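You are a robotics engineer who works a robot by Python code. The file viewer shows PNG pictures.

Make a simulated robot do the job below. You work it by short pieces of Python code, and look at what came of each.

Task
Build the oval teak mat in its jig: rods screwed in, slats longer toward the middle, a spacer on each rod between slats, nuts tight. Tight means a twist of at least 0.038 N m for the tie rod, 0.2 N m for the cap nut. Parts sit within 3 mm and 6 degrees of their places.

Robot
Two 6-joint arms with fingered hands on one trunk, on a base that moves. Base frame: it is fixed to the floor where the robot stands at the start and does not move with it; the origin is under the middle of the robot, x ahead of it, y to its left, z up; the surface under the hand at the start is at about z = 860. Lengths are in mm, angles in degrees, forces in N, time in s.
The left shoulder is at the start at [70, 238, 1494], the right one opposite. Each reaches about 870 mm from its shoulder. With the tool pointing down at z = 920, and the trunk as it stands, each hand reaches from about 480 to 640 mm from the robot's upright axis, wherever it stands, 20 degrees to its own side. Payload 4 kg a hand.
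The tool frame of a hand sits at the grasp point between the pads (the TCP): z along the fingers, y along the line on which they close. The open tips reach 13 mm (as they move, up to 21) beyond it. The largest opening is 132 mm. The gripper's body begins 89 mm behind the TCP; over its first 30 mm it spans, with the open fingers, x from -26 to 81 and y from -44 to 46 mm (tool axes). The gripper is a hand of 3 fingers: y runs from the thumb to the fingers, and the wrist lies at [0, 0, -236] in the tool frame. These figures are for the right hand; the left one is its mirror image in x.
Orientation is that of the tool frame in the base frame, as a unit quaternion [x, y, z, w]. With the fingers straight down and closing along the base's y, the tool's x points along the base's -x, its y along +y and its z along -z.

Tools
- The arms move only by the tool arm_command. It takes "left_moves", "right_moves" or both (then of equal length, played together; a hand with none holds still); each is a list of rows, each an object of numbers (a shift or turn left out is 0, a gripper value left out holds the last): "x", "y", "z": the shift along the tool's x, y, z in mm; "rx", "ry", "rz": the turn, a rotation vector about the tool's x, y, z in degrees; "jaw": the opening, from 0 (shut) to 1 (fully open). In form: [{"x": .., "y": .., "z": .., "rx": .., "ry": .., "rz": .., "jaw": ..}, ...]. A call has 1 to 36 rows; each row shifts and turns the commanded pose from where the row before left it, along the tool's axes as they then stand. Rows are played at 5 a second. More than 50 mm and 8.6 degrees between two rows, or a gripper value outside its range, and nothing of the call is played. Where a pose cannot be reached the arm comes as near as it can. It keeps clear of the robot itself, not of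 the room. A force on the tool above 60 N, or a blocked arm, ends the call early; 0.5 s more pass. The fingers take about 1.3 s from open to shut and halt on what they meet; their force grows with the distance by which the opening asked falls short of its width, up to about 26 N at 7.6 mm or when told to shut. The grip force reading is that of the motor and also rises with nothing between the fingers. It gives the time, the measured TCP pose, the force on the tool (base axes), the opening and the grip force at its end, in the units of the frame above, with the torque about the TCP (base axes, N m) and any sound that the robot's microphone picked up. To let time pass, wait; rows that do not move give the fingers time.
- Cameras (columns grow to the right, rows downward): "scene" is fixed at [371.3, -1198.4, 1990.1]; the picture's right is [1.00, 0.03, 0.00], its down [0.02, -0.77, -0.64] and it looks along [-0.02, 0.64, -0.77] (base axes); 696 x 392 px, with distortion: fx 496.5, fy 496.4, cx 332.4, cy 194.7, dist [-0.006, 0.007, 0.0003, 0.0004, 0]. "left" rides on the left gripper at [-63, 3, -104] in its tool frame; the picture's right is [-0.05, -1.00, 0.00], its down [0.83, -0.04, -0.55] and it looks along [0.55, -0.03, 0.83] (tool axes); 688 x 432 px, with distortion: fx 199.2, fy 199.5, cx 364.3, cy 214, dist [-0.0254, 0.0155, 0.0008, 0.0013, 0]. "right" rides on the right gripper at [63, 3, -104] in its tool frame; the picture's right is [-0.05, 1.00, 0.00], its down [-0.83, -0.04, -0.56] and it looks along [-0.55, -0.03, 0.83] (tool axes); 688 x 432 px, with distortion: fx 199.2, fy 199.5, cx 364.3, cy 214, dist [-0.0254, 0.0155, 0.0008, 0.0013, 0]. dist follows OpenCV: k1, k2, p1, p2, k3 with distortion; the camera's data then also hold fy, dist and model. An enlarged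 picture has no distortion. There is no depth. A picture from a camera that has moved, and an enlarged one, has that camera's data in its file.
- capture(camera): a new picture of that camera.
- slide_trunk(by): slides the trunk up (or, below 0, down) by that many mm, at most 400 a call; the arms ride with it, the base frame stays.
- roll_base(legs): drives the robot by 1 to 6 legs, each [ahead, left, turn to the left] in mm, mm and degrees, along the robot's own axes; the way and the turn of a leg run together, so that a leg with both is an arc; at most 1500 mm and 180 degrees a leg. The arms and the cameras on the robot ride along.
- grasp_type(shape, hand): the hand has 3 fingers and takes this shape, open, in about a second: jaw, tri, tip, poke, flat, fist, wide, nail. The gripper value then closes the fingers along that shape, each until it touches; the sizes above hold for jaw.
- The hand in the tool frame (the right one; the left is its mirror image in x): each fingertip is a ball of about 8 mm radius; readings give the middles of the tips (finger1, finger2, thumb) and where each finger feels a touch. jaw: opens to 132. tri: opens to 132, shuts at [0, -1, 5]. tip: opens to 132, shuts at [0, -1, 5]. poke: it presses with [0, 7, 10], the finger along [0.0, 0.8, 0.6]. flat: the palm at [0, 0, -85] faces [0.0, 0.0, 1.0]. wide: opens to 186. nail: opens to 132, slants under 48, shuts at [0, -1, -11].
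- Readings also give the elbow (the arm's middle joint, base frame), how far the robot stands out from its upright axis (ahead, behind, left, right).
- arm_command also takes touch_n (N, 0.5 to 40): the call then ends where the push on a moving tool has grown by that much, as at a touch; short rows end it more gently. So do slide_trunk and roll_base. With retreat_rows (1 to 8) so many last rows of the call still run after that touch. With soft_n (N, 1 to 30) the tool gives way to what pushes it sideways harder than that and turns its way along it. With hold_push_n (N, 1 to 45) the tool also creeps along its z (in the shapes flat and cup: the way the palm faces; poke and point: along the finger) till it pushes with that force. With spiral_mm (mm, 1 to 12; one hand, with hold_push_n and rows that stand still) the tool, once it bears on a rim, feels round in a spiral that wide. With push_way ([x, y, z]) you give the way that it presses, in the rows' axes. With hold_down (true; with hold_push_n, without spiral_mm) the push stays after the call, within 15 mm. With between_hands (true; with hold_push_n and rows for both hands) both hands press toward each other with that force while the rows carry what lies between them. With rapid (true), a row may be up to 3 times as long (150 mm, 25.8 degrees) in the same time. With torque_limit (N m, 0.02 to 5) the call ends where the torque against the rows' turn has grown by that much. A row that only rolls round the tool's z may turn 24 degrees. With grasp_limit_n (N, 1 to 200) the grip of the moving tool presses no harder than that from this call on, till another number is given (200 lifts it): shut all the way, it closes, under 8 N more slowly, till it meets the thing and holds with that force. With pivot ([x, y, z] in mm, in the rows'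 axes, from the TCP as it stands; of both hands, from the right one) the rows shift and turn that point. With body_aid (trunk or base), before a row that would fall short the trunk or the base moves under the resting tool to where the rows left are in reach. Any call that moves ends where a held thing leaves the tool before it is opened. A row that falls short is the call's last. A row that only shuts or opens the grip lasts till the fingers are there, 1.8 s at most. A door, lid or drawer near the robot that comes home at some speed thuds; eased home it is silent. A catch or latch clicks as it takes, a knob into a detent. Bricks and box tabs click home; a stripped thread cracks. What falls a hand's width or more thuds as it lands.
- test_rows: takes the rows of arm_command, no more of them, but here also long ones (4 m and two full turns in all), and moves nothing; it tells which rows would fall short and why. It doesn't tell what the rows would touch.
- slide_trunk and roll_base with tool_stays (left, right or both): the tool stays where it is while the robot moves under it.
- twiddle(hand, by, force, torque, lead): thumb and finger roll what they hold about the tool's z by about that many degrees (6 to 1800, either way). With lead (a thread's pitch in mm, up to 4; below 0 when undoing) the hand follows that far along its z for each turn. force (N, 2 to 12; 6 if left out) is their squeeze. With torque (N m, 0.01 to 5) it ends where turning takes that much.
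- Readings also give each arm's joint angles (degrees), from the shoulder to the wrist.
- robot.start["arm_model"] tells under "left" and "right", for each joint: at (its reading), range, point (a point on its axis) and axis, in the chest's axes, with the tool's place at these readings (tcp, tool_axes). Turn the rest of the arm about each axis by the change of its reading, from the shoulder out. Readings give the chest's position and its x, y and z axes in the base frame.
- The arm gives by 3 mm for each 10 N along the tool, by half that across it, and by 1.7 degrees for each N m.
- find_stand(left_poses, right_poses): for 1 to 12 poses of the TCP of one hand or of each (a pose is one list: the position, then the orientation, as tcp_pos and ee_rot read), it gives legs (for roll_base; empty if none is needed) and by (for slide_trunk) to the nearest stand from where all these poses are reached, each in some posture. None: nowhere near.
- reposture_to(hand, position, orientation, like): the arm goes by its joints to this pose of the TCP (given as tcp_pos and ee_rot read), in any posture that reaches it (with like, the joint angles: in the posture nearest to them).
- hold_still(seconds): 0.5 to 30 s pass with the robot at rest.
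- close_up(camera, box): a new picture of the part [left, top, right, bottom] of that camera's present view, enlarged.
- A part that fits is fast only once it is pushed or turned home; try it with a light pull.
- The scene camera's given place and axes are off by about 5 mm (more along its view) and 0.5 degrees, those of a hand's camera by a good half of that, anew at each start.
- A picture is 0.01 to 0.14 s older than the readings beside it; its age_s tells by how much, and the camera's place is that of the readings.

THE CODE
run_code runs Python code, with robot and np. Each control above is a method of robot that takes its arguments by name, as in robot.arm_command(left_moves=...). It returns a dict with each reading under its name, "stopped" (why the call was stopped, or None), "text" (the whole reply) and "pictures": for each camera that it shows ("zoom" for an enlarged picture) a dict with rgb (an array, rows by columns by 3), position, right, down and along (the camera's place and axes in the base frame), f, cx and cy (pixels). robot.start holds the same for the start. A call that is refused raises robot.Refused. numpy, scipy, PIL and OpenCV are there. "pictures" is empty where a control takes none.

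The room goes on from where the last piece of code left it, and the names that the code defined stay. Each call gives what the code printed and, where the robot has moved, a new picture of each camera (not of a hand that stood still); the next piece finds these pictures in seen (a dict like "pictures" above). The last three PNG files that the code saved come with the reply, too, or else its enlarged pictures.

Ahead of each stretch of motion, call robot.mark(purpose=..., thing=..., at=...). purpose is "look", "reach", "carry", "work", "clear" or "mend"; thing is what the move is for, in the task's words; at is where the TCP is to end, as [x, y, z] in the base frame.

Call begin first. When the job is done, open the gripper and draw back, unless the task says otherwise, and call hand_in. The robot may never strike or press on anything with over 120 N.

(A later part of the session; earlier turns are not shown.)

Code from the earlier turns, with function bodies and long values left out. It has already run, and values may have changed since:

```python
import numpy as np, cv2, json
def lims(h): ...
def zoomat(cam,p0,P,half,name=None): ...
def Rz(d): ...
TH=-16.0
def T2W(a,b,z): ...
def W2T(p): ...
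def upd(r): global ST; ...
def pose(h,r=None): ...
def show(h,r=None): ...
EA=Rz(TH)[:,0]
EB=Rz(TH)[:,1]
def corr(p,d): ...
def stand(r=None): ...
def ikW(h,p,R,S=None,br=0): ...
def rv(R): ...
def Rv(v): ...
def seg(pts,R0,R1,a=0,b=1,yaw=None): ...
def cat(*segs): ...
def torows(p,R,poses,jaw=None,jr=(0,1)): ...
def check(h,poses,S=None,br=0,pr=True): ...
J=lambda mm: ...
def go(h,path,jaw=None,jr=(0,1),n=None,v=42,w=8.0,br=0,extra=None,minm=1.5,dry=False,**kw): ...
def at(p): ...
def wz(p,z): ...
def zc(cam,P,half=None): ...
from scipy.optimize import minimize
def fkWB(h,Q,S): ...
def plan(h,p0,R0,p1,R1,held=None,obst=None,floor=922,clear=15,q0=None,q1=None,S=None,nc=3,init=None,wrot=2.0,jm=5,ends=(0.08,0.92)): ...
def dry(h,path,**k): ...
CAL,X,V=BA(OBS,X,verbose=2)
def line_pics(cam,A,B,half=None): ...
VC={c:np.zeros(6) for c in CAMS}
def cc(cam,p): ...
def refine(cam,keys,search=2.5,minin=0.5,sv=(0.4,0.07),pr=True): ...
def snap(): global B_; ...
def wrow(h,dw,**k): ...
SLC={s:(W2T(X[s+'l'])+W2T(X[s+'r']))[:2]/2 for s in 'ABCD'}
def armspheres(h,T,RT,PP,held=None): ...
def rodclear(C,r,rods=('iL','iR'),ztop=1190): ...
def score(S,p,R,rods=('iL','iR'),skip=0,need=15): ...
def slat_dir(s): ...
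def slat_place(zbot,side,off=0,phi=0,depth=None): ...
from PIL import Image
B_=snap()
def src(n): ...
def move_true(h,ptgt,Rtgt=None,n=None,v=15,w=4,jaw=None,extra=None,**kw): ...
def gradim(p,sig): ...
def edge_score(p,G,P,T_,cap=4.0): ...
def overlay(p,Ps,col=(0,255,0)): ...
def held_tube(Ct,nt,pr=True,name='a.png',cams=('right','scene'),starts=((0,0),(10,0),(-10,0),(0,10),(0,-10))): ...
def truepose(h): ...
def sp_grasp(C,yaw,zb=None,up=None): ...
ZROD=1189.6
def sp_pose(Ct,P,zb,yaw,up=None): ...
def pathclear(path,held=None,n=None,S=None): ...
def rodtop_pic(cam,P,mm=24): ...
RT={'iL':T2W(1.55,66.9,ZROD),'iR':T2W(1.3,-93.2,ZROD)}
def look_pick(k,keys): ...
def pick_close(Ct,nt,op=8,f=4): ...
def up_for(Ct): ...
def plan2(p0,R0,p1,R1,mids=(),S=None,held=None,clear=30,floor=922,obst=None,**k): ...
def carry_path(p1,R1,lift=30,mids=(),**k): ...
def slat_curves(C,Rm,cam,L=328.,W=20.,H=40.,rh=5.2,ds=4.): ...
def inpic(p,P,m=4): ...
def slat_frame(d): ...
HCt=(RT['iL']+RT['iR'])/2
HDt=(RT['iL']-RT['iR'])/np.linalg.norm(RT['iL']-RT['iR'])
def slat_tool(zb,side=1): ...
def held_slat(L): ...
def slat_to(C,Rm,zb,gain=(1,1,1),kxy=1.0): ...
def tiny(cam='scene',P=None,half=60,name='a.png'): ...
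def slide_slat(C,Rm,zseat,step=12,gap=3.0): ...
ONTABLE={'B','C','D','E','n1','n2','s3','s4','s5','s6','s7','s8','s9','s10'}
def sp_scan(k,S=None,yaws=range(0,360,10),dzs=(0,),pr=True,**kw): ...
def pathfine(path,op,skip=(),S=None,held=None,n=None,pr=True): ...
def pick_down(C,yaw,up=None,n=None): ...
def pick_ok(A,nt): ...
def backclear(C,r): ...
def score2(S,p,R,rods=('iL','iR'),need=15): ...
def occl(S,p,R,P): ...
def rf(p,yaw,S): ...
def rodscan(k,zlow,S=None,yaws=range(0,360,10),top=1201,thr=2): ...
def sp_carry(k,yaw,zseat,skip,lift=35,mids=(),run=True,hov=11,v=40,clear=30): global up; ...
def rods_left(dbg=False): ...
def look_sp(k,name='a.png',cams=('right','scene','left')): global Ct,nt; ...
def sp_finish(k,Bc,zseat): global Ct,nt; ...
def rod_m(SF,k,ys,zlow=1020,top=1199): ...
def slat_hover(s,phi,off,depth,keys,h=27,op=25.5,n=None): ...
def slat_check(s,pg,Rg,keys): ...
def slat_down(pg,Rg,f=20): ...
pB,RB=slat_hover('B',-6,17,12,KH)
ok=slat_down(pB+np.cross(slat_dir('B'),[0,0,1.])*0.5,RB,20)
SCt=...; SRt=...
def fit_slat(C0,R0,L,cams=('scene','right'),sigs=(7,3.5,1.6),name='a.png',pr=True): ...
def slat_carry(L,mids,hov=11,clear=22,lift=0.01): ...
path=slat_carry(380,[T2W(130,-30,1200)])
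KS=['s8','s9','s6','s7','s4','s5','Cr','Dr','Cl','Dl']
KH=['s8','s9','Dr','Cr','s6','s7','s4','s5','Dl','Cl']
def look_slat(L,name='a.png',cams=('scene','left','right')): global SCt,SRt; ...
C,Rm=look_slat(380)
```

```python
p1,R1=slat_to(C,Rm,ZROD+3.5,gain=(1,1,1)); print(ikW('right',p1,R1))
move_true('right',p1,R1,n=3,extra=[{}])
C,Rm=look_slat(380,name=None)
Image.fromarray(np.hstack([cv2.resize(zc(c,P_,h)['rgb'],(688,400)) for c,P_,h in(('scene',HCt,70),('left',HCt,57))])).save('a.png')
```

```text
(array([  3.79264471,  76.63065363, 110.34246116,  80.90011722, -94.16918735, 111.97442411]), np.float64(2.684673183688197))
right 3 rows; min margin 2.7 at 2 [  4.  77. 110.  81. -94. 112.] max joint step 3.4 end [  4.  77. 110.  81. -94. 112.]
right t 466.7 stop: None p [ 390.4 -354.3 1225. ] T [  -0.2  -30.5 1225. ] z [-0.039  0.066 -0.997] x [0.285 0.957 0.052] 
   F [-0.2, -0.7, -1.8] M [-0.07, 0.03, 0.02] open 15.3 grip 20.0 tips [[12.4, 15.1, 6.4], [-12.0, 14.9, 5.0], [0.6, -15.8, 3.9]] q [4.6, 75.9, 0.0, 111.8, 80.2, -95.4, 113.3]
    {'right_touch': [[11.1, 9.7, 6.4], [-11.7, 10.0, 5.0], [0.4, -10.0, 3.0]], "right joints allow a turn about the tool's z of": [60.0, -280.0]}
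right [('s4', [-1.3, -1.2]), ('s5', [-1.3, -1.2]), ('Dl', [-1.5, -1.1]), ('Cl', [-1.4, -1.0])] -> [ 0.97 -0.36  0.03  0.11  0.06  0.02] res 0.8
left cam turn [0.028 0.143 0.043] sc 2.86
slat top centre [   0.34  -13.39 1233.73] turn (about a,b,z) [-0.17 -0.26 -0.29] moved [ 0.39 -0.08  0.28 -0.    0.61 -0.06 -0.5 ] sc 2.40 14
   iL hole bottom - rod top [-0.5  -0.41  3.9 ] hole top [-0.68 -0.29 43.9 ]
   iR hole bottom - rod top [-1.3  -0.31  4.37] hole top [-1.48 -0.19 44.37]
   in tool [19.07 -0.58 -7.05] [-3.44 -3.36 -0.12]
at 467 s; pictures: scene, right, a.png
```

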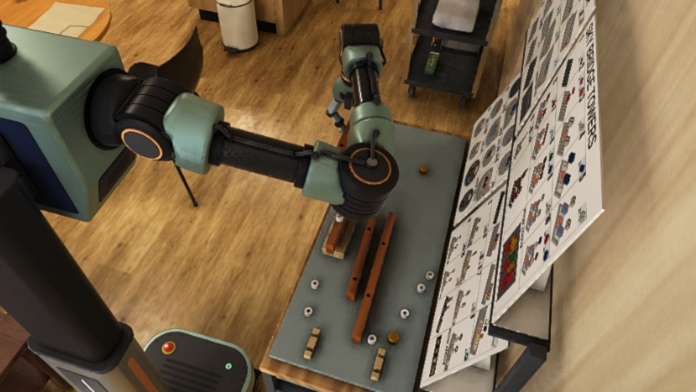

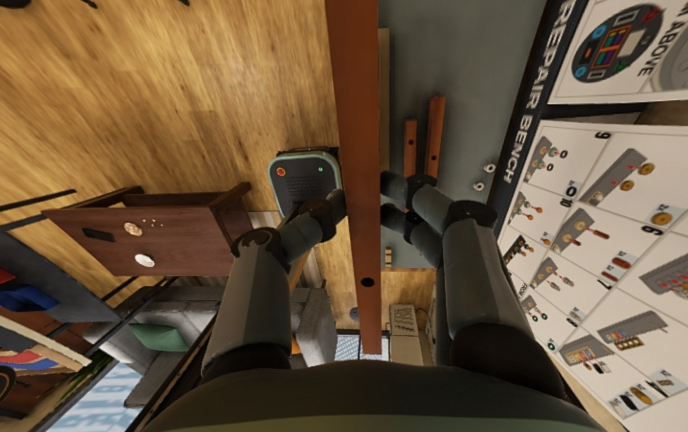

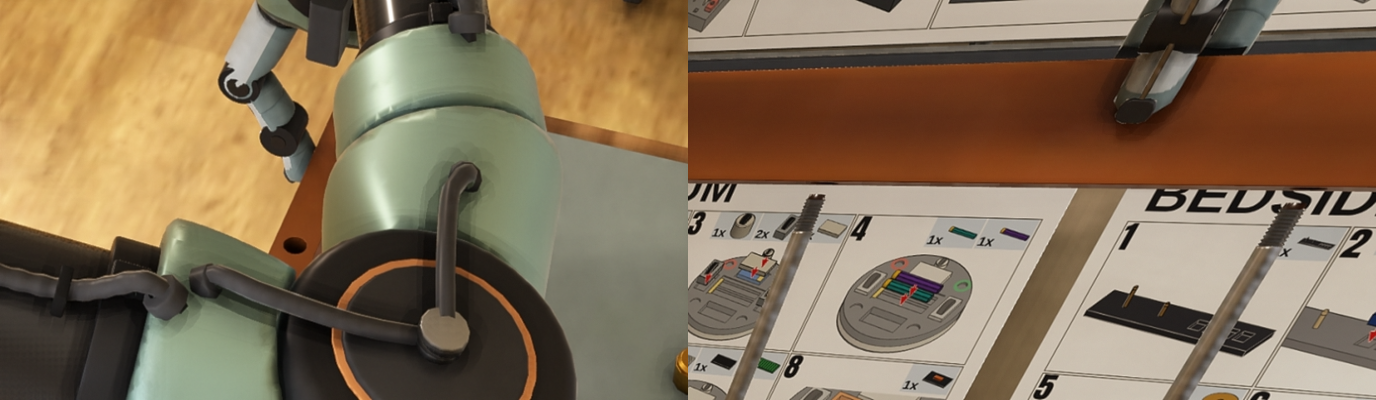

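```python
RT['iL']=T2W(1.65,67.0,ZROD); RT['iR']=T2W(1.45,-93.05,ZROD); HCt=(RT['iL']+RT['iR'])/2; HDt=(RT['iL']-RT['iR'])/np.linalg.norm(RT['iL']-RT['iR'])
def slat_on(C,Rm,total=48):
    pt,Rt=truepose('right'); p1,R1=slat_to(C,Rm,ZROD+2.2,gain=(0.8,0.5,0.8),kxy=0.8)
    ds=[2,3,4]+[5]*int((total-9)/5); ps=[(p1,R1)]+[(p1-[0,0,d],R1) for d in np.cumsum(ds)]; q,m=check('right',ps); assert m.min()>1
    r=upd(robot.arm_command(right_moves=torows(pt,Rt,ps),touch_n=4)); show('right'); return r['stopped'] is None
ok=slat_on(C,Rm,50)
C,Rm=look_slat(380,name=None)
Image.fromarray(np.hstack([cv2.resize(zc(c,P_,h)['rgb'],(688,400)) for c,P_,h in(('right',RT['iR'],70),('left',HCt,57))])).save('a.png')
```

```text
right 12 rows; min margin 2.1 at 0 [  3.  78. 111.  81. -93. 112.] max joint step 0.9 end [ -0.  70. 109.  73. -92. 110.]
right t 469.5 stop: None p [ 391.6 -354.5 1173.5] T [   1.   -30.4 1173.5] z [-0.043  0.073 -0.996] x [0.277 0.959 0.058] 
   F [-0.2, -0.5, -2.2] M [0.0, -0.02, 0.01] open 14.7 grip 19.8 tips [[12.0, 15.0, 4.9], [-11.8, 15.5, 3.8], [0.6, -15.8, 3.9]] q [0.4, 69.8, 0.0, 109.8, 73.0, -92.6, 110.1]
    {'right_touch': [[11.8, 9.9, 5.9], [-12.3, 10.0, 5.3], [0.0, -9.2, 4.0]], "right joints allow a turn about the tool's z of": [60.0, -280.0]}
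right [('s4', [0.1, -1.0]), ('s5', [0.1, -1.1]), ('Dl', [-0.5, -0.8]), ('Cl', [-0.2, -0.9])] -> [ 0.53 -0.37  0.33  0.09 -0.02  0.  ] res 1.5
left cam turn [0.019 0.143 0.027] sc 2.72
slat top centre [   0.82  -12.32 1182.38] turn (about a,b,z) [-0.68 -1.92  0.15] moved [-0.42  0.72  0.17 -0.99  1.74 -0.14  0.2 ] sc 2.44 14
   iL hole bottom - rod top [  0.41   0.2  -48.14] hole top [-0.93  0.67 -8.17]
   iR hole bottom - rod top [  0.8    0.26 -46.25] hole top [-0.54  0.73 -6.27]
   in tool [18.66 -1.31 -7.2 ] [-5.42 -4.23 -0.09]
at 470 s; pictures: scene, right, a.png
```

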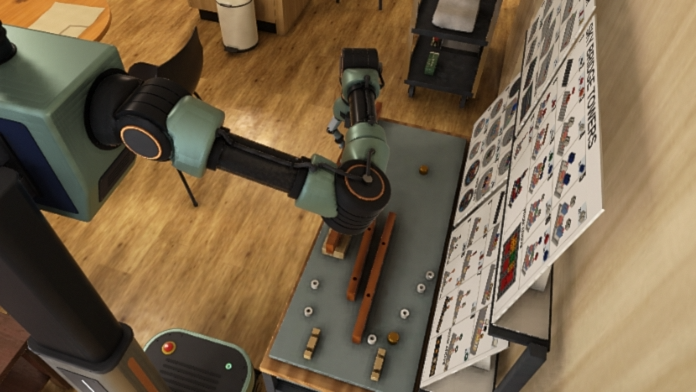

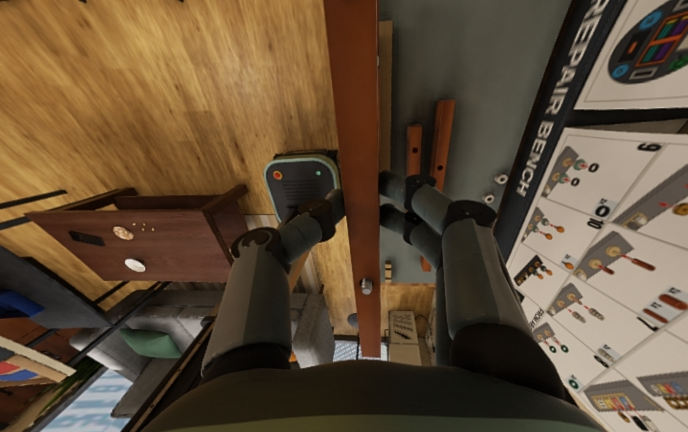

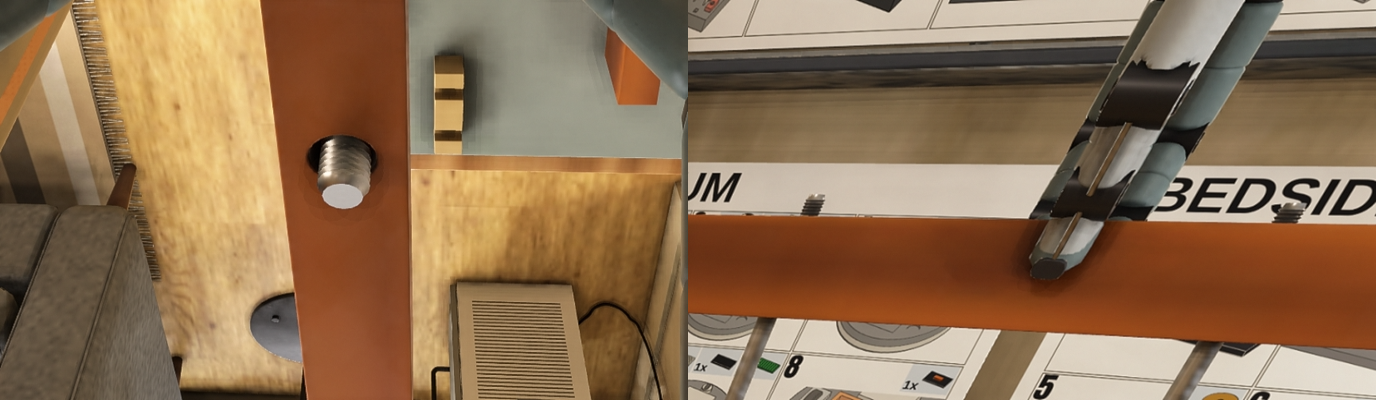

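```python
def slide_check(C,Rm,zseat):
    pt,Rt=truepose('right'); p1,R1=slat_to(C,Rm,zseat+3,gain=(0.7,0.5,0.5),kxy=0.7); e=rv(Rt.T@R1); ps=[(pt+(p1-pt)*a,Rt@Rv(e*a)) for a in np.linspace(0,1,9)]
    q,m=check('right',ps); C_,r_=armspheres('right',*fkWB('right',q,stand())); d=rodclear(C_,r_); print(d.min(1).round(),d.argmin(1)); return d.min()
if slide_check(C,Rm,980.7)>4:
    slide_slat(C,Rm,980.7,gap=2.5)
    C,Rm=look_slat(380,name=None)
    tiny('left',wz(HCt,1000),80)
```

```text
right 9 rows; min margin 5.8 at 0 [ -0.  70. 109.  74. -92. 109.] max joint step 3.2 end [ -3.  46.  94.  50. -86.  94.]
[44. 44. 37. 20.  7.  6.  6.  6.  5.] [ 2  2 14 14 14 14 14 14 14]
right 17 rows; min margin 6.1 at 0 [ -0.  70. 109.  73. -92. 109.] max joint step 1.7 end [ -3.  46.  94.  50. -86.  94.]
right t 473.4 stop: None p [ 391.7 -357.  1015.9] T [   1.8  -32.8 1015.9] z [-0.051  0.081 -0.995] x [0.278 0.959 0.064] 
   F [0.3, 2.9, -1.1] M [-0.03, 0.06, 0.03] open 15.5 grip 19.6 tips [[12.0, 15.0, 4.9], [-11.8, 15.5, 3.8], [0.6, -15.8, 3.9]] q [-3.2, 46.3, 0.0, 95.7, 49.9, -86.6, 95.2]
    {'left_mean force': [-0.2, -0.26, -0.23], 'right_mean force': [0.4, 1.89, -1.11], 'right_touch': [[10.7, 9.5, 6.1], [-11.7, 10.7, 3.1], [0.2, -10.4, 3.8]], "right joints allow a turn about the tool's z of": [70.0, -260.0]}
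right [('Dr', [-1.8, -2.6]), ('s4', [-1.1, -2.3]), ('s5', [-1.0, -2.5]), ('Dl', [-1.7, -1.9])] -> [ 1.82 -1.26 -0.19  0.09  0.02 -0.06] res 0.6
left cam turn [-0.015  0.149 -0.014] sc 2.53
slat top centre [   1.95  -13.84 1024.08] turn (about a,b,z) [-0.04  0.97  0.38] moved [ 0.71  0.02 -0.27  1.09 -0.83  0.43  0.79] sc 2.24 12
   iL hole bottom - rod top [  -0.81   -0.87 -205.57] hole top [  -0.13   -0.84 -165.57]
   iR hole bottom - rod top [   0.26   -0.82 -205.46] hole top [   0.94   -0.79 -165.47]
   in tool [19.34 -1.3  -6.87] [-3.23 -3.82 -0.24]
at 473 s; pictures: scene, right, a.png
```

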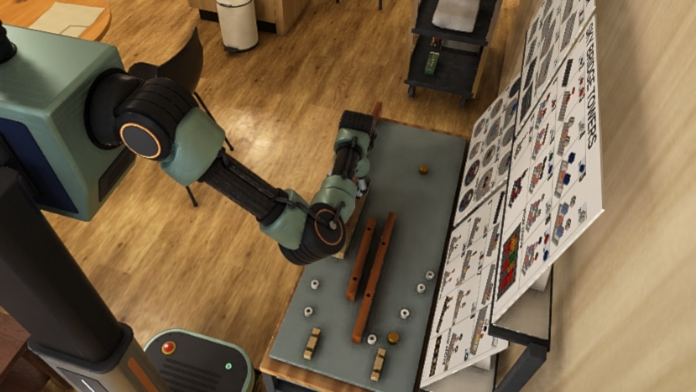

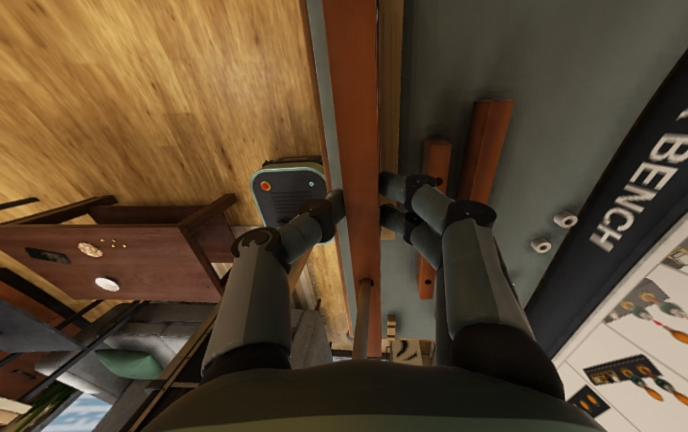

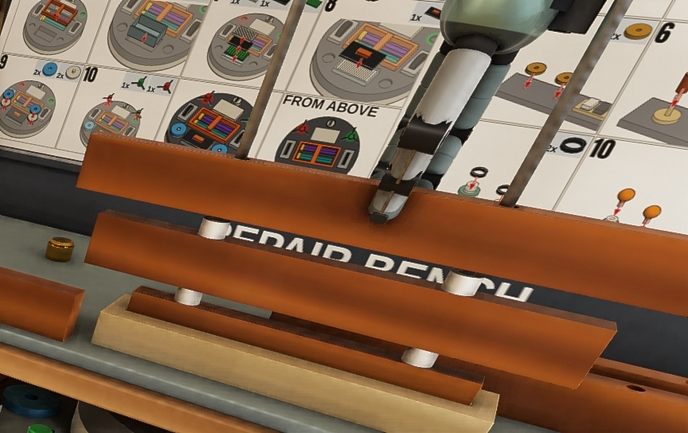

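```python
r=upd(robot.arm_command(right_moves=[wrow('right',EB*0.9+[0,0,-2.4]),wrow('right',[0,0,-1.6]),{},{}])); show('right')
robot.mark(purpose='clear',thing='slat',at=at(pose('right')[0]+[0,0,35]))
r=upd(robot.arm_command(right_moves=[{'jaw':J(28)}])); show('right'); LEVEL=2
for k in('s5','s4','s6'): print(k); sp_scan(k,yaws=range(100,220,10))
rodscan('iR',1020,top=1199,yaws=range(135,175,5),thr=1); rodscan('iR',1020,top=1199,yaws=range(-30,30,10),thr=1)
```

```text
right t 474.5 stop: None p [ 391.9 -354.7 1011.5] T [   1.4  -30.5 1011.5] z [-0.051  0.081 -0.995] x [0.278 0.959 0.064] 
   F [-0.8, 1.0, -0.5] M [-0.02, 0.0, -0.01] open 15.5 grip 20.0 tips [[12.0, 15.0, 4.9], [-11.8, 15.5, 3.8], [0.6, -15.8, 3.9]] q [-2.9, 45.5, 0.0, 95.0, 49.2, -86.5, 94.7]
    {'left_mean force': [0.17, -0.1, -0.19], 'right_mean force': [0.38, 0.44, -0.55], 'right_touch': [[11.7, 9.6, 6.3], [-12.2, 9.7, 3.8], [0.3, -9.9, 3.5]], "right joints allow a turn about the tool's z of": [70.0, -260.0]}
right t 475.6 stop: None p [ 392.6 -356.2 1010.5] T [   2.4  -31.8 1010.5] z [-0.051  0.081 -0.995] x [0.278 0.959 0.064] 
   F [0.1, 0.0, 0.1] M [0.0, 0.02, 0.02] open 26.3 grip 0.1 tips [[11.6, 22.4, 6.6], [-12.2, 21.9, 5.2], [0.0, -23.3, 4.2]] q [-2.9, 45.4, 0.0, 94.8, 49.1, -86.4, 94.5]
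    {'left_mean force': [0.06, -0.16, -0.13], 'right_mean force': [0.27, -0.1, 0.82], "right joints allow a turn about the tool's z of": [70.0, -260.0]}
s5
100 clear -5.1 back [12.7]
110 clear -1.1 back [16.1]
120 clear 3.8 back [16.4]
130 clear 4.4 s4 [15.5]
140 clear 6.1 s4 [14.7]
150 clear 8.9 s4 [13.8]
160 clear 10.3 s4 [12.9]
170 clear 8.3 s4 [12.1]
180 clear 7.0 s4 [11.5]
190 clear 6.9 s4 [11.]
200 clear 5.0 back [10.8]
210 clear -3.0 back [10.8]
s4
110 clear -15.1 back [5.5]
120 clear -10.2 back [10.5]
130 clear -5.9 back [13.8]
140 clear -1.8 back [16.1]
150 clear 1.4 s5 [16.1]
160 clear 3.5 s5 [15.3]
170 clear 7.2 s5 [14.5]
180 clear 8.3 back [13.9]
190 clear -0.2 back [13.4]
200 clear -9.0 back [13.1]
210 clear -17.0 back [13.1]
s6
100 clear 18.8 back [13.4]
110 clear 22.6 back [12.7]
120 clear 27.3 back [11.9]
130 clear 26.2 n2 [11.1]
140 clear 21.2 n2 [10.2]
150 clear 17.6 n2 [9.4]
160 clear 16.0 n2 [8.6]
170 clear 16.5 n2 [7.9]
180 clear 19.3 n2 [7.4]
190 clear 24.3 n2 [7.2]
200 clear 29.4 back [7.2]
210 clear 21.4 back [7.4]
   iR 150 3.4 [  -6.   75.  132.   55. -109.   50.] occl [-32.]
at 476 s; pictures: scene, right
```

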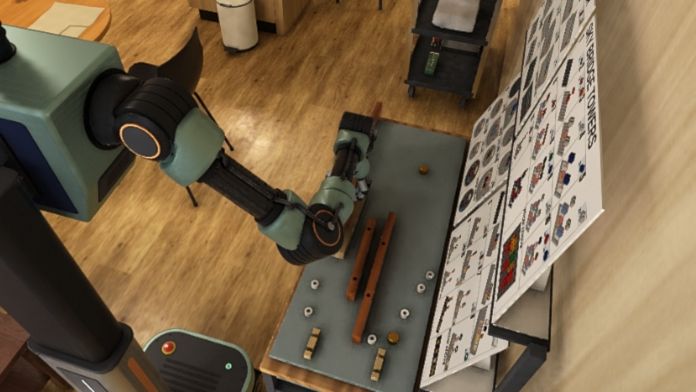

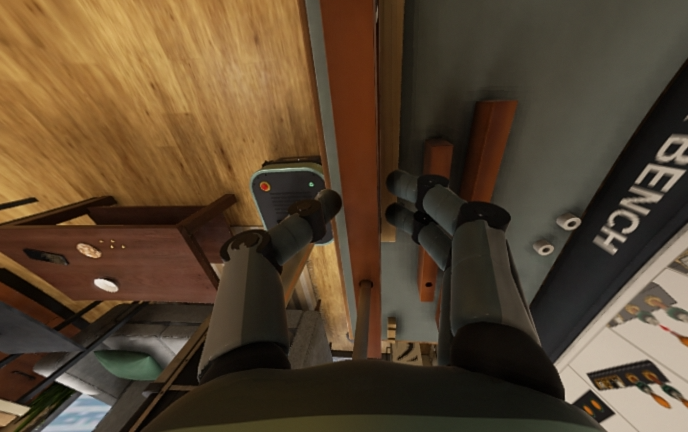

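```python
def to_spacer(k,yaw,start,mids=(),hov=32,pre=62,clear=22,floor=930,op=22):
    pg,Rg=sp_grasp(X[k],yaw); p0,R0=pose('right'); pa=p0+start; pb=pg+[0,0,pre]
    path=cat(seg([p0,pa],R0,R0),plan2(pa,R0,pb,Rg,mids,clear=clear,floor=floor),seg([pb,pg+[0,0,hov]],Rg,Rg))
    ps=pathclear(path); pathfine(path,op,(k,)); assert dry('right',path); return path,pg
path,pg=to_spacer('s5',158,np.array([0,0,36.]),mids=[T2W(130,-70,1040)],op=26)
```

```text
plan len 306 rot 96 floor 16.7 back 19 obst 26.6 zmax 1046 m 7.7 cost 12.0
   plan len 306 rot 96 floor 16.7 back 19 obst 26.6 zmax 1046 m 7.7 cost 12.0
right 16 rows; min margin 7.7 at 13 [-35.  67.  81.  43. -46.  16.] max joint step 12.8 end [-28.  58.  74.  38. -46.   8.]
rod clear [  5.  12.  32.  27.  34.  48.  65.  65.  58.  58.  67.  84. 107. 130. 135. 134.]
tcp [[2, -32, 1027], [36, -36, 1042], [87, -56, 1029], [124, -82, 1009], [156, -106, 993], [188, -130, 977], [227, -157, 961], [250, -174, 935]]
stack:3 stack:6 stack:15 stack:13 stack:12 stack:16 stack:24 stack:34 stack:41 stack:49 stack:56 stack:62 stack:67 stack:73 C:76 C:71 C:68 C:65 C:63 C:63 C:65 C:68 back:60 back:50 back:40 back:30 back:21 back:15 back:15 back:16
every row is in reach
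at 476 s; pictures: scene
```

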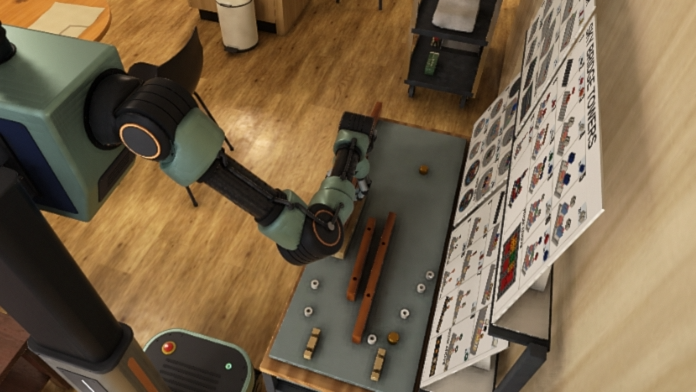

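```python
def to_spacer(k,yaw,start,mids=(),hov=32,pre=62,clear=22,floor=930,op=22,front=0):
    pg,Rg=sp_grasp(X[k],yaw); p0,R0=pose('right'); pa=p0+start; pb=pg+[0,0,pre]-EA*front*2
    path=cat(seg([p0,pa],R0,R0),plan2(pa,R0,pb,Rg,mids,clear=clear,floor=floor),seg([pb,pg+[0,0,hov]-EA*front],Rg,Rg))
    ps=pathclear(path); pathfine(path,op,(k,)); assert dry('right',path); return path,pg
path,pg=to_spacer('s5',158,np.array([0,0,46.]),op=26,front=5)
robot.mark(purpose='reach',thing='spacer',at=at(pg))
r=go('right',path,jaw=(27,22),jr=(0.4,0.45),v=34,extra=[{}])
C=look_pick('s5',['s5','s4','s6']); pt,Rt=truepose('right'); print(W2T(pt),W2T(pg))
```

```text
plan len 300 rot 96 floor 15.9 back 29 obst 23.0 zmax 1056 m 7.3 cost 12.0
right 16 rows; min margin 7.4 at 12 [-33.  67.  84.  47. -51.  22.] max joint step 13.6 end [-29.  58.  75.  37. -46.   9.]
rod clear [  5.   7.  27.  24.  29.  42.  60.  61.  56.  59.  70.  88. 108. 125. 130. 130.]
tcp [[2, -32, 1027], [29, -36, 1046], [80, -56, 1025], [118, -83, 1006], [151, -107, 991], [182, -132, 975], [219, -158, 960], [242, -174, 935]]
stack:3 stack:6 stack:23 stack:20 stack:16 stack:13 stack:18 stack:27 stack:34 stack:42 stack:49 stack:55 stack:60 stack:66 C:73 C:69 C:65 C:61 C:59 C:59 C:60 C:63 back:65 back:56 back:47 back:38 back:30 back:23 back:21 back:21
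every row is in reach
right 17 rows; min margin 7.3 at 13 [-34.  67.  83.  47. -50.  21.] max joint step 13.3 end [-29.  58.  75.  37. -46.   9.]
right t 479.4 stop: None p [ 586.5 -557.7  922.1] T [ 244.4 -172.   922.1] z [ 0.402  0.001 -0.916] x [-0.858  0.348 -0.376] 
   F [0.1, -0.4, -0.5] M [-0.01, 0.0, 0.01] open 21.9 grip 0.1 tips [[11.9, 19.5, 4.9], [-12.0, 19.1, 4.7], [-0.1, -19.7, 4.3]] q [-29.3, 58.5, 0.0, 76.7, 36.7, -46.4, 10.6]
    {"right joints allow a turn about the tool's z of": [160.0, -180.0]}
   err [-0.2  1.7  0.8] [ 0.08  0.22 -0.06]
right [('s5', [-1.2, 0.2]), ('s4', [-1.2, -0.0]), ('s6', [-1.2, 0.6])] -> [-0.03  0.74  0.32 -0.04  0.01 -0.04] res 0.4
s5 [ 245.84 -172.6   884.5 ] [-0.04  0.01  9.5   4.72 11.84] 3.19
[ 244.44186657 -172.97897445  921.63103575] [ 249.61170542 -173.68980597  889.28635918]
at 479 s; pictures: scene, right, a.png
```

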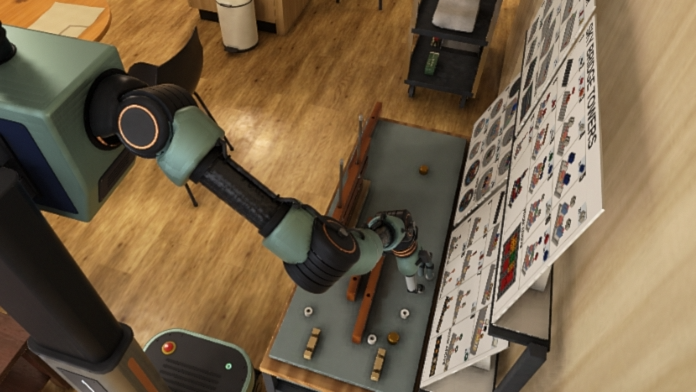

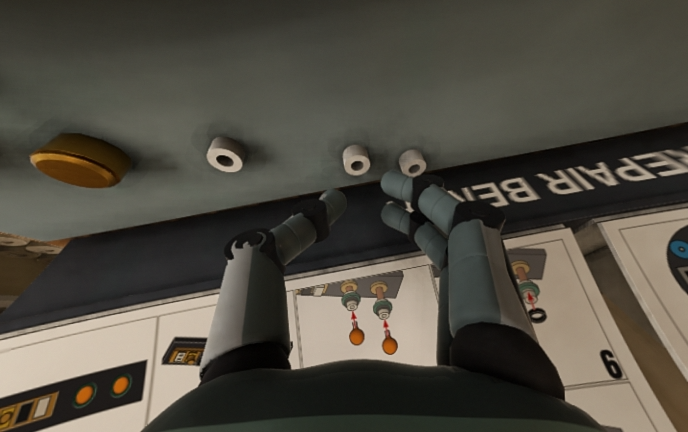

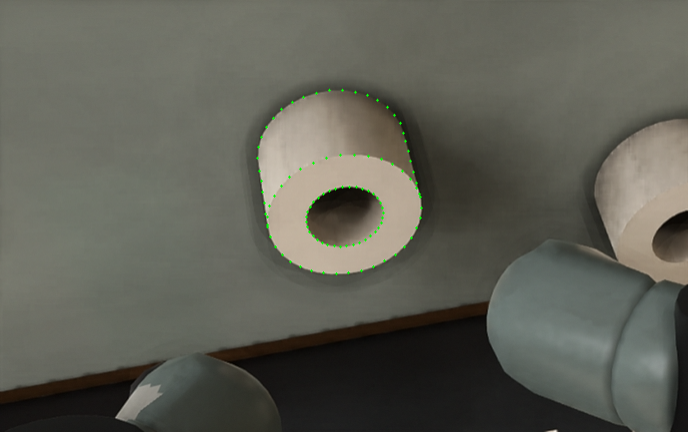

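```python
Ct,nt,A=pick_down(C,158)
if pick_ok(A,nt):
    Ct,nt=pick_close(Ct,nt); ONTABLE.discard('s5'); up=up_for(Ct); S=stand()
    for y in range(140,166,3):
        o=[ikW('right',*sp_pose(Ct,RT['iR'],z,y,up)) for z in(1199,1192,1150,1020)]; print(y,[round(a[1],1) for a in o],o[0][0].round())
```

```text
right 6 rows; min margin 12.3 at 0 [-28.  57.  74.  37. -46.   8.] max joint step 2.1 end [-21.  51.  66.  34. -44.   2.]
right t 481.2 stop: None p [ 590.7 -560.8  890.5] T [ 249.3 -173.8  890.5] z [ 0.405 -0.001 -0.914] x [-0.858  0.346 -0.381] 
   F [0.0, -1.3, 4.1] M [-0.09, 0.0, 0.04] open 21.9 grip 0.0 tips [[11.9, 19.5, 4.9], [-12.0, 19.1, 4.7], [0.4, -18.7, 3.7]] q [-22.1, 51.6, 0.0, 68.0, 33.6, -44.7, 3.0]
    {'left_mean force': [0.17, 0.04, 0.5], 'right_mean force': [-0.16, -0.52, 2.87], 'right_touch': [None, None, [5.1, -22.2, 14.6]], "right joints allow a turn about the tool's z of": [170.0, -170.0]}
top [ 244.79 -174.01  883.83] n [-0.     0.002  1.   ] sc 3.05 tool [6.03 0.69 3.8 ] [-0.378  0.139 -0.915] tilt 0.1
grip point in tool [6.6  0.48 5.18] off [0.6  0.48 0.58] high by 0.69 F [-0.16, -0.52, 2.87]
right t 482.4 stop: None p [ 588.9 -561.4  889.6] T [ 247.7 -174.9  889.6] z [ 0.404 -0.001 -0.915] x [-0.858  0.348 -0.379] 
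   F [0.4, -0.9, 0.8] M [-0.03, -0.02, 0.04] open 14.2 grip 3.1 tips [[12.6, 14.3, 4.8], [-11.6, 11.8, 4.3], [-0.2, -16.0, 3.2]] q [-22.1, 51.5, 0.0, 67.9, 33.6, -44.6, 3.0]
    {'left_mean force': [-0.02, 0.2, 0.03], 'right_mean force': [-0.4, -1.37, 2.72], 'right_touch': [[11.3, 8.7, 6.7], None, [3.5, -11.4, 6.3]], "right joints allow a turn about the tool's z of": [170.0, -170.0]}
top [ 245.05 -175.68  883.94] n [-0.006  0.037  0.999] sc 2.44 tool [ 5.25 -0.74  3.14] [-0.368  0.175 -0.913] tilt 2.2
  tip height over top -1.6  from axis 16.7
  tip height over top 7.3  from axis 19.7
  tip height over top -0.7  from axis 16.2
140 [np.float64(-9.4), np.float64(-8.9), np.float64(-5.6), np.float64(10.1)] [   2.   59.  130.   43. -124.   49.]
143 [np.float64(-6.0), np.float64(-5.7), np.float64(-3.2), np.float64(11.6)] [  -0.   62.  131.   45. -121.   48.]
146 [np.float64(-2.0), np.float64(-1.8), np.float64(-0.5), np.float64(13.1)] [  -2.   66.  132.   48. -117.   49.]
149 [np.float64(3.2), np.float64(3.0), np.float64(2.6), np.float64(14.7)] [  -5.   72.  133.   51. -112.   49.]
152 [np.float64(1.0), np.float64(2.6), np.float64(6.2), np.float64(16.3)] [  -9.   80.  134.   55. -104.   52.]
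155 [np.float64(-99.0), np.float64(-99.0), np.float64(7.1), np.float64(18.1)] [-15.  93. 135.  61. -91.  57.]
158 [np.float64(-99.0), np.float64(-99.0), np.float64(4.1), np.float64(19.9)] [-20. 105. 135.  64. -80.  61.]
161 [np.float64(-99.0), np.float64(-99.0), np.float64(-1.6), np.float64(20.9)] [-21. 106. 136.  63. -78.  59.]
164 [np.float64(-99.0), np.float64(-99.0), np.float64(-99.0), np.float64(20.1)] [-21. 107. 136.  63. -77.  58.]
at 482 s; pictures: scene, right, a.png
```

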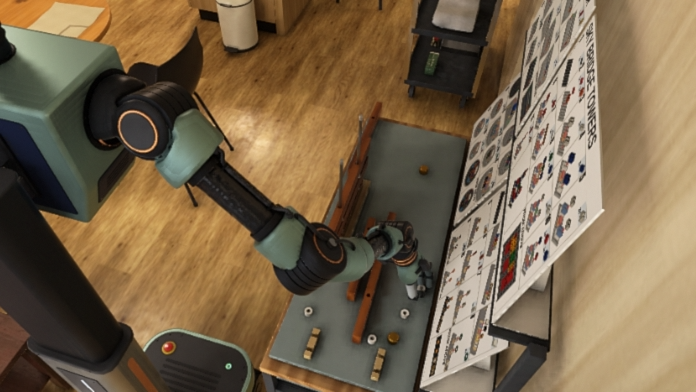

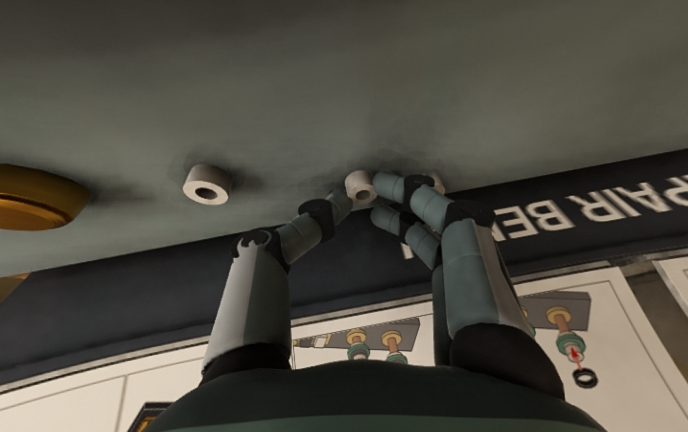

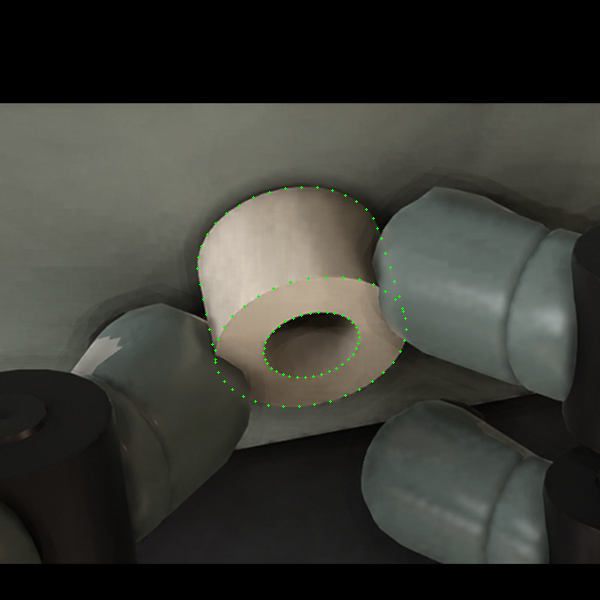

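```python
for y in range(190,216,5):
    print(y,[round(score2(S[None],*sp_pose(Ct,RT['iL'],z,y,up),rods=('iR',))[0],1) for z in(1201,1192,1100,1020)],occl(S[None],*sp_pose(Ct,RT['iL'],1200,y,up),RT['iL']).round())
path=sp_carry('iL',200,1020.7,(),lift=30,mids=[T2W(150,-30,1180),T2W(170,0,1100)],clear=35)
```

```text
190 [np.float64(7.1), np.float64(8.4), np.float64(21.0), np.float64(13.2)] [32.]
195 [np.float64(10.0), np.float64(11.2), np.float64(22.4), np.float64(10.6)] [24.]
200 [np.float64(13.1), np.float64(14.3), np.float64(21.3), np.float64(7.8)] [17.]
205 [np.float64(16.2), np.float64(16.4), np.float64(20.2), np.float64(5.5)] [10.]
210 [np.float64(14.7), np.float64(15.0), np.float64(19.1), np.float64(3.6)] [2.]
215 [np.float64(13.4), np.float64(13.7), np.float64(18.1), np.float64(2.3)] [-5.]
up [-0.395  0.159 -0.905] off 1.9 deg
   plan len 499 rot 53 floor 33.9 back 16 obst 34.1 zmax 1233 m -2.7 cost 35.2
   plan len 499 rot 53 floor 33.9 back 16 obst 34.1 zmax 1233 m -2.7 cost 35.2
right 15 rows; min margin -2.6 at 7 [-23.  87. 101.  61. -71.   6.] max joint step 10.1 end [  16.   47.  111.   35. -102.  -26.]
rod clear [133. 124. 102.  82.  74.  63.  48.  37.  41.  59.  63.  46.  31.   8.  -1.]
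tcp [[248, -175, 906], [235, -154, 972], [205, -120, 1038], [173, -76, 1097], [137, -37, 1156], [93, -2, 1213], [34, 46, 1231], [4, 69, 1218]]
s4:20 back:21 back:19 back:23 back:33 back:44 back:56 back:68 back:80 back:93 back:105 back:117 back:129 back:141 stack:153 stack:155 stack:156 stack:159 stack:164 stack:170 stack:176 stack:183 stack:190 stack:195 stack:197 stack:197 stack:194 stack:189 stack:185 stack:182
every row is in reach
right 20 rows; min margin 13.1 at 0 [  16.   47.  111.   35. -102.  -26.] max joint step 1.3 end [  4.  32.  96.  19. -78. -33.]
at 482 s; pictures: scene
```

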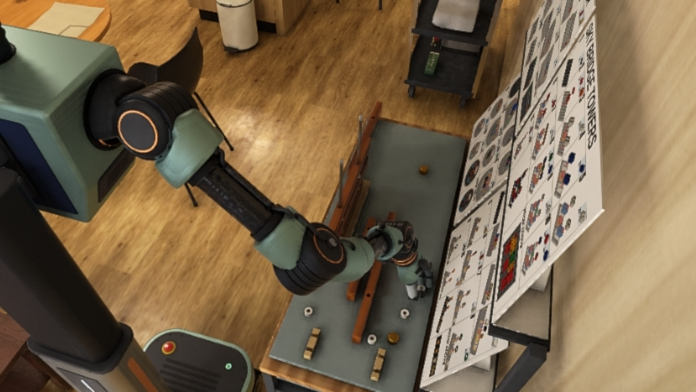

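```python
print(src('ikB'))
yawL=196
```

```text
code95: def ikB(h,P,RT):
    out=_ikB(h,P,RT); return [(q,np.minimum(np.minimum(m,q[:,1]-j2min(q[:,0])),np.where(m<-90,-99,(82-q[:,1])/2))) for q,m in out]
at 482 s; pictures: none, as the robot has not moved
```

```python
_plan=plan
def plan(*a,**k):
    global lims
    l0=lims
    def l1(h):
        L=l0(h).astype(float).copy(); L[1,1]=79; return L
    lims=l1
    try: return _plan(*a,**k)
    finally: lims=l0
path=sp_carry('iL',197,1020.7,(),lift=30,mids=[T2W(150,30,1180),T2W(170,0,1100)],clear=35)
```

```text
up [-0.395  0.159 -0.905] off 1.9 deg
   plan len 501 rot 51 floor 33.3 back 16 obst 34.1 zmax 1233 m 4.0 cost 11.9
   plan len 500 rot 53 floor 33.5 back 16 obst 34.1 zmax 1234 m 4.0 cost 11.9
   plan len 500 rot 53 floor 33.5 back 16 obst 34.1 zmax 1234 m 4.0 cost 11.9
right 15 rows; min margin 4.0 at 6 [-17.  74.  98.  48. -81.   6.] max joint step 7.7 end [  17.   45.  111.   32. -104.  -24.]
rod clear [133. 122.  95.  70.  59.  58.  45.  37.  44.  64.  64.  48.  31.   8.  -1.]
tcp [[248, -175, 906], [235, -152, 972], [206, -118, 1038], [173, -74, 1097], [138, -33, 1156], [96, 2, 1215], [35, 46, 1231], [5, 69, 1218]]
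s4:20 back:21 back:19 back:23 back:33 back:44 back:56 back:68 back:80 back:92 back:104 back:116 stack:128 stack:139 stack:151 stack:155 stack:157 stack:160 stack:165 stack:171 stack:178 stack:186 stack:193 stack:198 stack:199 stack:198 stack:194 stack:189 stack:185 stack:182
every row is in reach
right 20 rows; min margin 11.3 at 0 [  17.   45.  111.   32. -104.  -24.] max joint step 1.4 end [  5.  31.  96.  17. -80. -31.]
at 482 s; pictures: scene
```

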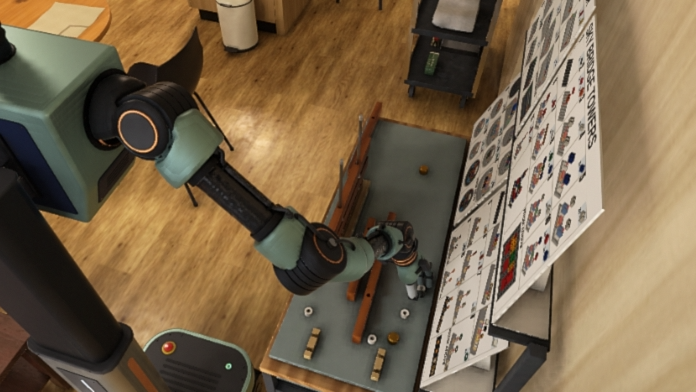

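```python
go('right',path,v=38,extra=[{}])
KS=['s8','s9','s6','s7','s4','Cr','Dr','Cl','Dl']; KH=['s8','s9','Dr','Cr','s6','s7','s4','Dl','Cl']
def refine_rod(k):
    """shift the hand camera so that the rod's sides and tip fit"""
    p=zoomat('right',cc('right',B_['right']),RT[k]-[0,0,25],70); c=cc('right',p)['position']; v0=VC['right'].copy()
    n=np.cross(RT[k]-c,[0,0,1.]); n/=np.linalg.norm(n); zs=np.arange(ZROD-70,ZROD-14,1.); P=[];T_=[]
    for s in(1,-1): P+=[wz(RT[k],z)+n*4*s for z in zs]; T_+=[[0,0,1.]]*len(zs)
    m=np.cross([0,0,1.],n); m*=np.sign(m@(c-RT[k]))
    for a in np.linspace(-1.3,1.3,30):
        P.append(RT[k]+3*(np.cos(a)*m+np.sin(a)*n)); T_.append(-np.sin(a)*m+np.cos(a)*n)
    P=np.array(P); T_=np.array(T_); kk=inpic(cc('right',p),P,10); z=np.zeros(2)
    for s in(4,1.5):
        G=gradim(p,s); f=lambda z:-edge_score(corr(p,CAL['right']+v0+np.r_[z,0,0,0,0]),G,P[kk],T_[kk]).mean()+0.02*(z**2).sum()
        o=minimize(f,z,method='Nelder-Mead',options=dict(xatol=.01,initial_simplex=z+np.vstack([np.zeros(2),0.15*s*np.eye(2)]))); z=o.x
    print('hand camera vs rod',z.round(2),'sc %.2f'%-o.fun); return z
def look_sp(k,name='a.png',cams=('right','scene','left')):
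    global Ct,nt
    snap(); refine('scene',KS,pr=False); refine('right',KH,pr=True); rods_left(); z=refine_rod(k); VC['right'][0]+=z[0]
    pt,Rt=truepose('right')
    if occl(stand()[None],pt,Rt,RT[k])[0]<-3: cams=tuple(c for c in cams if c!='scene')
    Ct,nt,C,n_=held_tube(Ct,nt,starts=((0,0),),name=name,cams=cams); Bc=C-12*n_; e=Rz(-TH)@(Bc-RT[k]); print('bottom - rod top',e.round(2)); return Bc
Bc=look_sp('iL')
Image.fromarray(np.hstack([rodtop_pic(c,RT['iL'],30) for c in('right','scene','left')])).save('b.png')
```

```text
right 16 rows; min margin 4.0 at 6 [-19.  74.  97.  47. -79.   8.] max joint step 7.2 end [  17.   45.  111.   32. -104.  -24.]
right t 486.7 stop: None p [ 422.8 -260.4 1217.2] T [   5.1   68.7 1217.2] z [ 0.324  0.281 -0.903] x [-0.876 -0.272 -0.399] 
   F [0.0, 0.2, -0.4] M [0.01, 0.01, 0.04] open 13.1 grip 2.6 tips [[12.6, 14.3, 4.8], [-11.6, 11.8, 4.3], [0.1, -15.1, 4.2]] q [16.2, 45.1, 0.0, 112.2, 31.8, -103.9, -23.8]
    {'right_touch': [[10.2, 7.7, 4.9], None, [2.0, -7.7, 3.8]], "right joints allow a turn about the tool's z of": [190.0, -140.0]}
   err [ 0.5 -0.4 -0.4] [ 0.05 -0.24  0.25]
right [('s4', [-0.8, 0.2]), ('Dl', [-0.6, 0.5]), ('Cl', [-0.6, 0.4])] -> [-0.39  0.08 -0.03  0.02  0.04 -0.08] res 0.5
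left cam turn [-0.005  0.132  0.047] sc 2.93
hand camera vs rod [-0.43  0.14] sc 2.46
top [   1.84   65.57 1211.54] n [-0.046  0.007  0.999] sc 2.13 tool [ 5.5  -0.04  2.98] [-0.367  0.189 -0.911] tilt 2.6
bottom - rod top [ 0.74 -1.52  9.95]
at 487 s; pictures: scene, right, a.png, b.png
```

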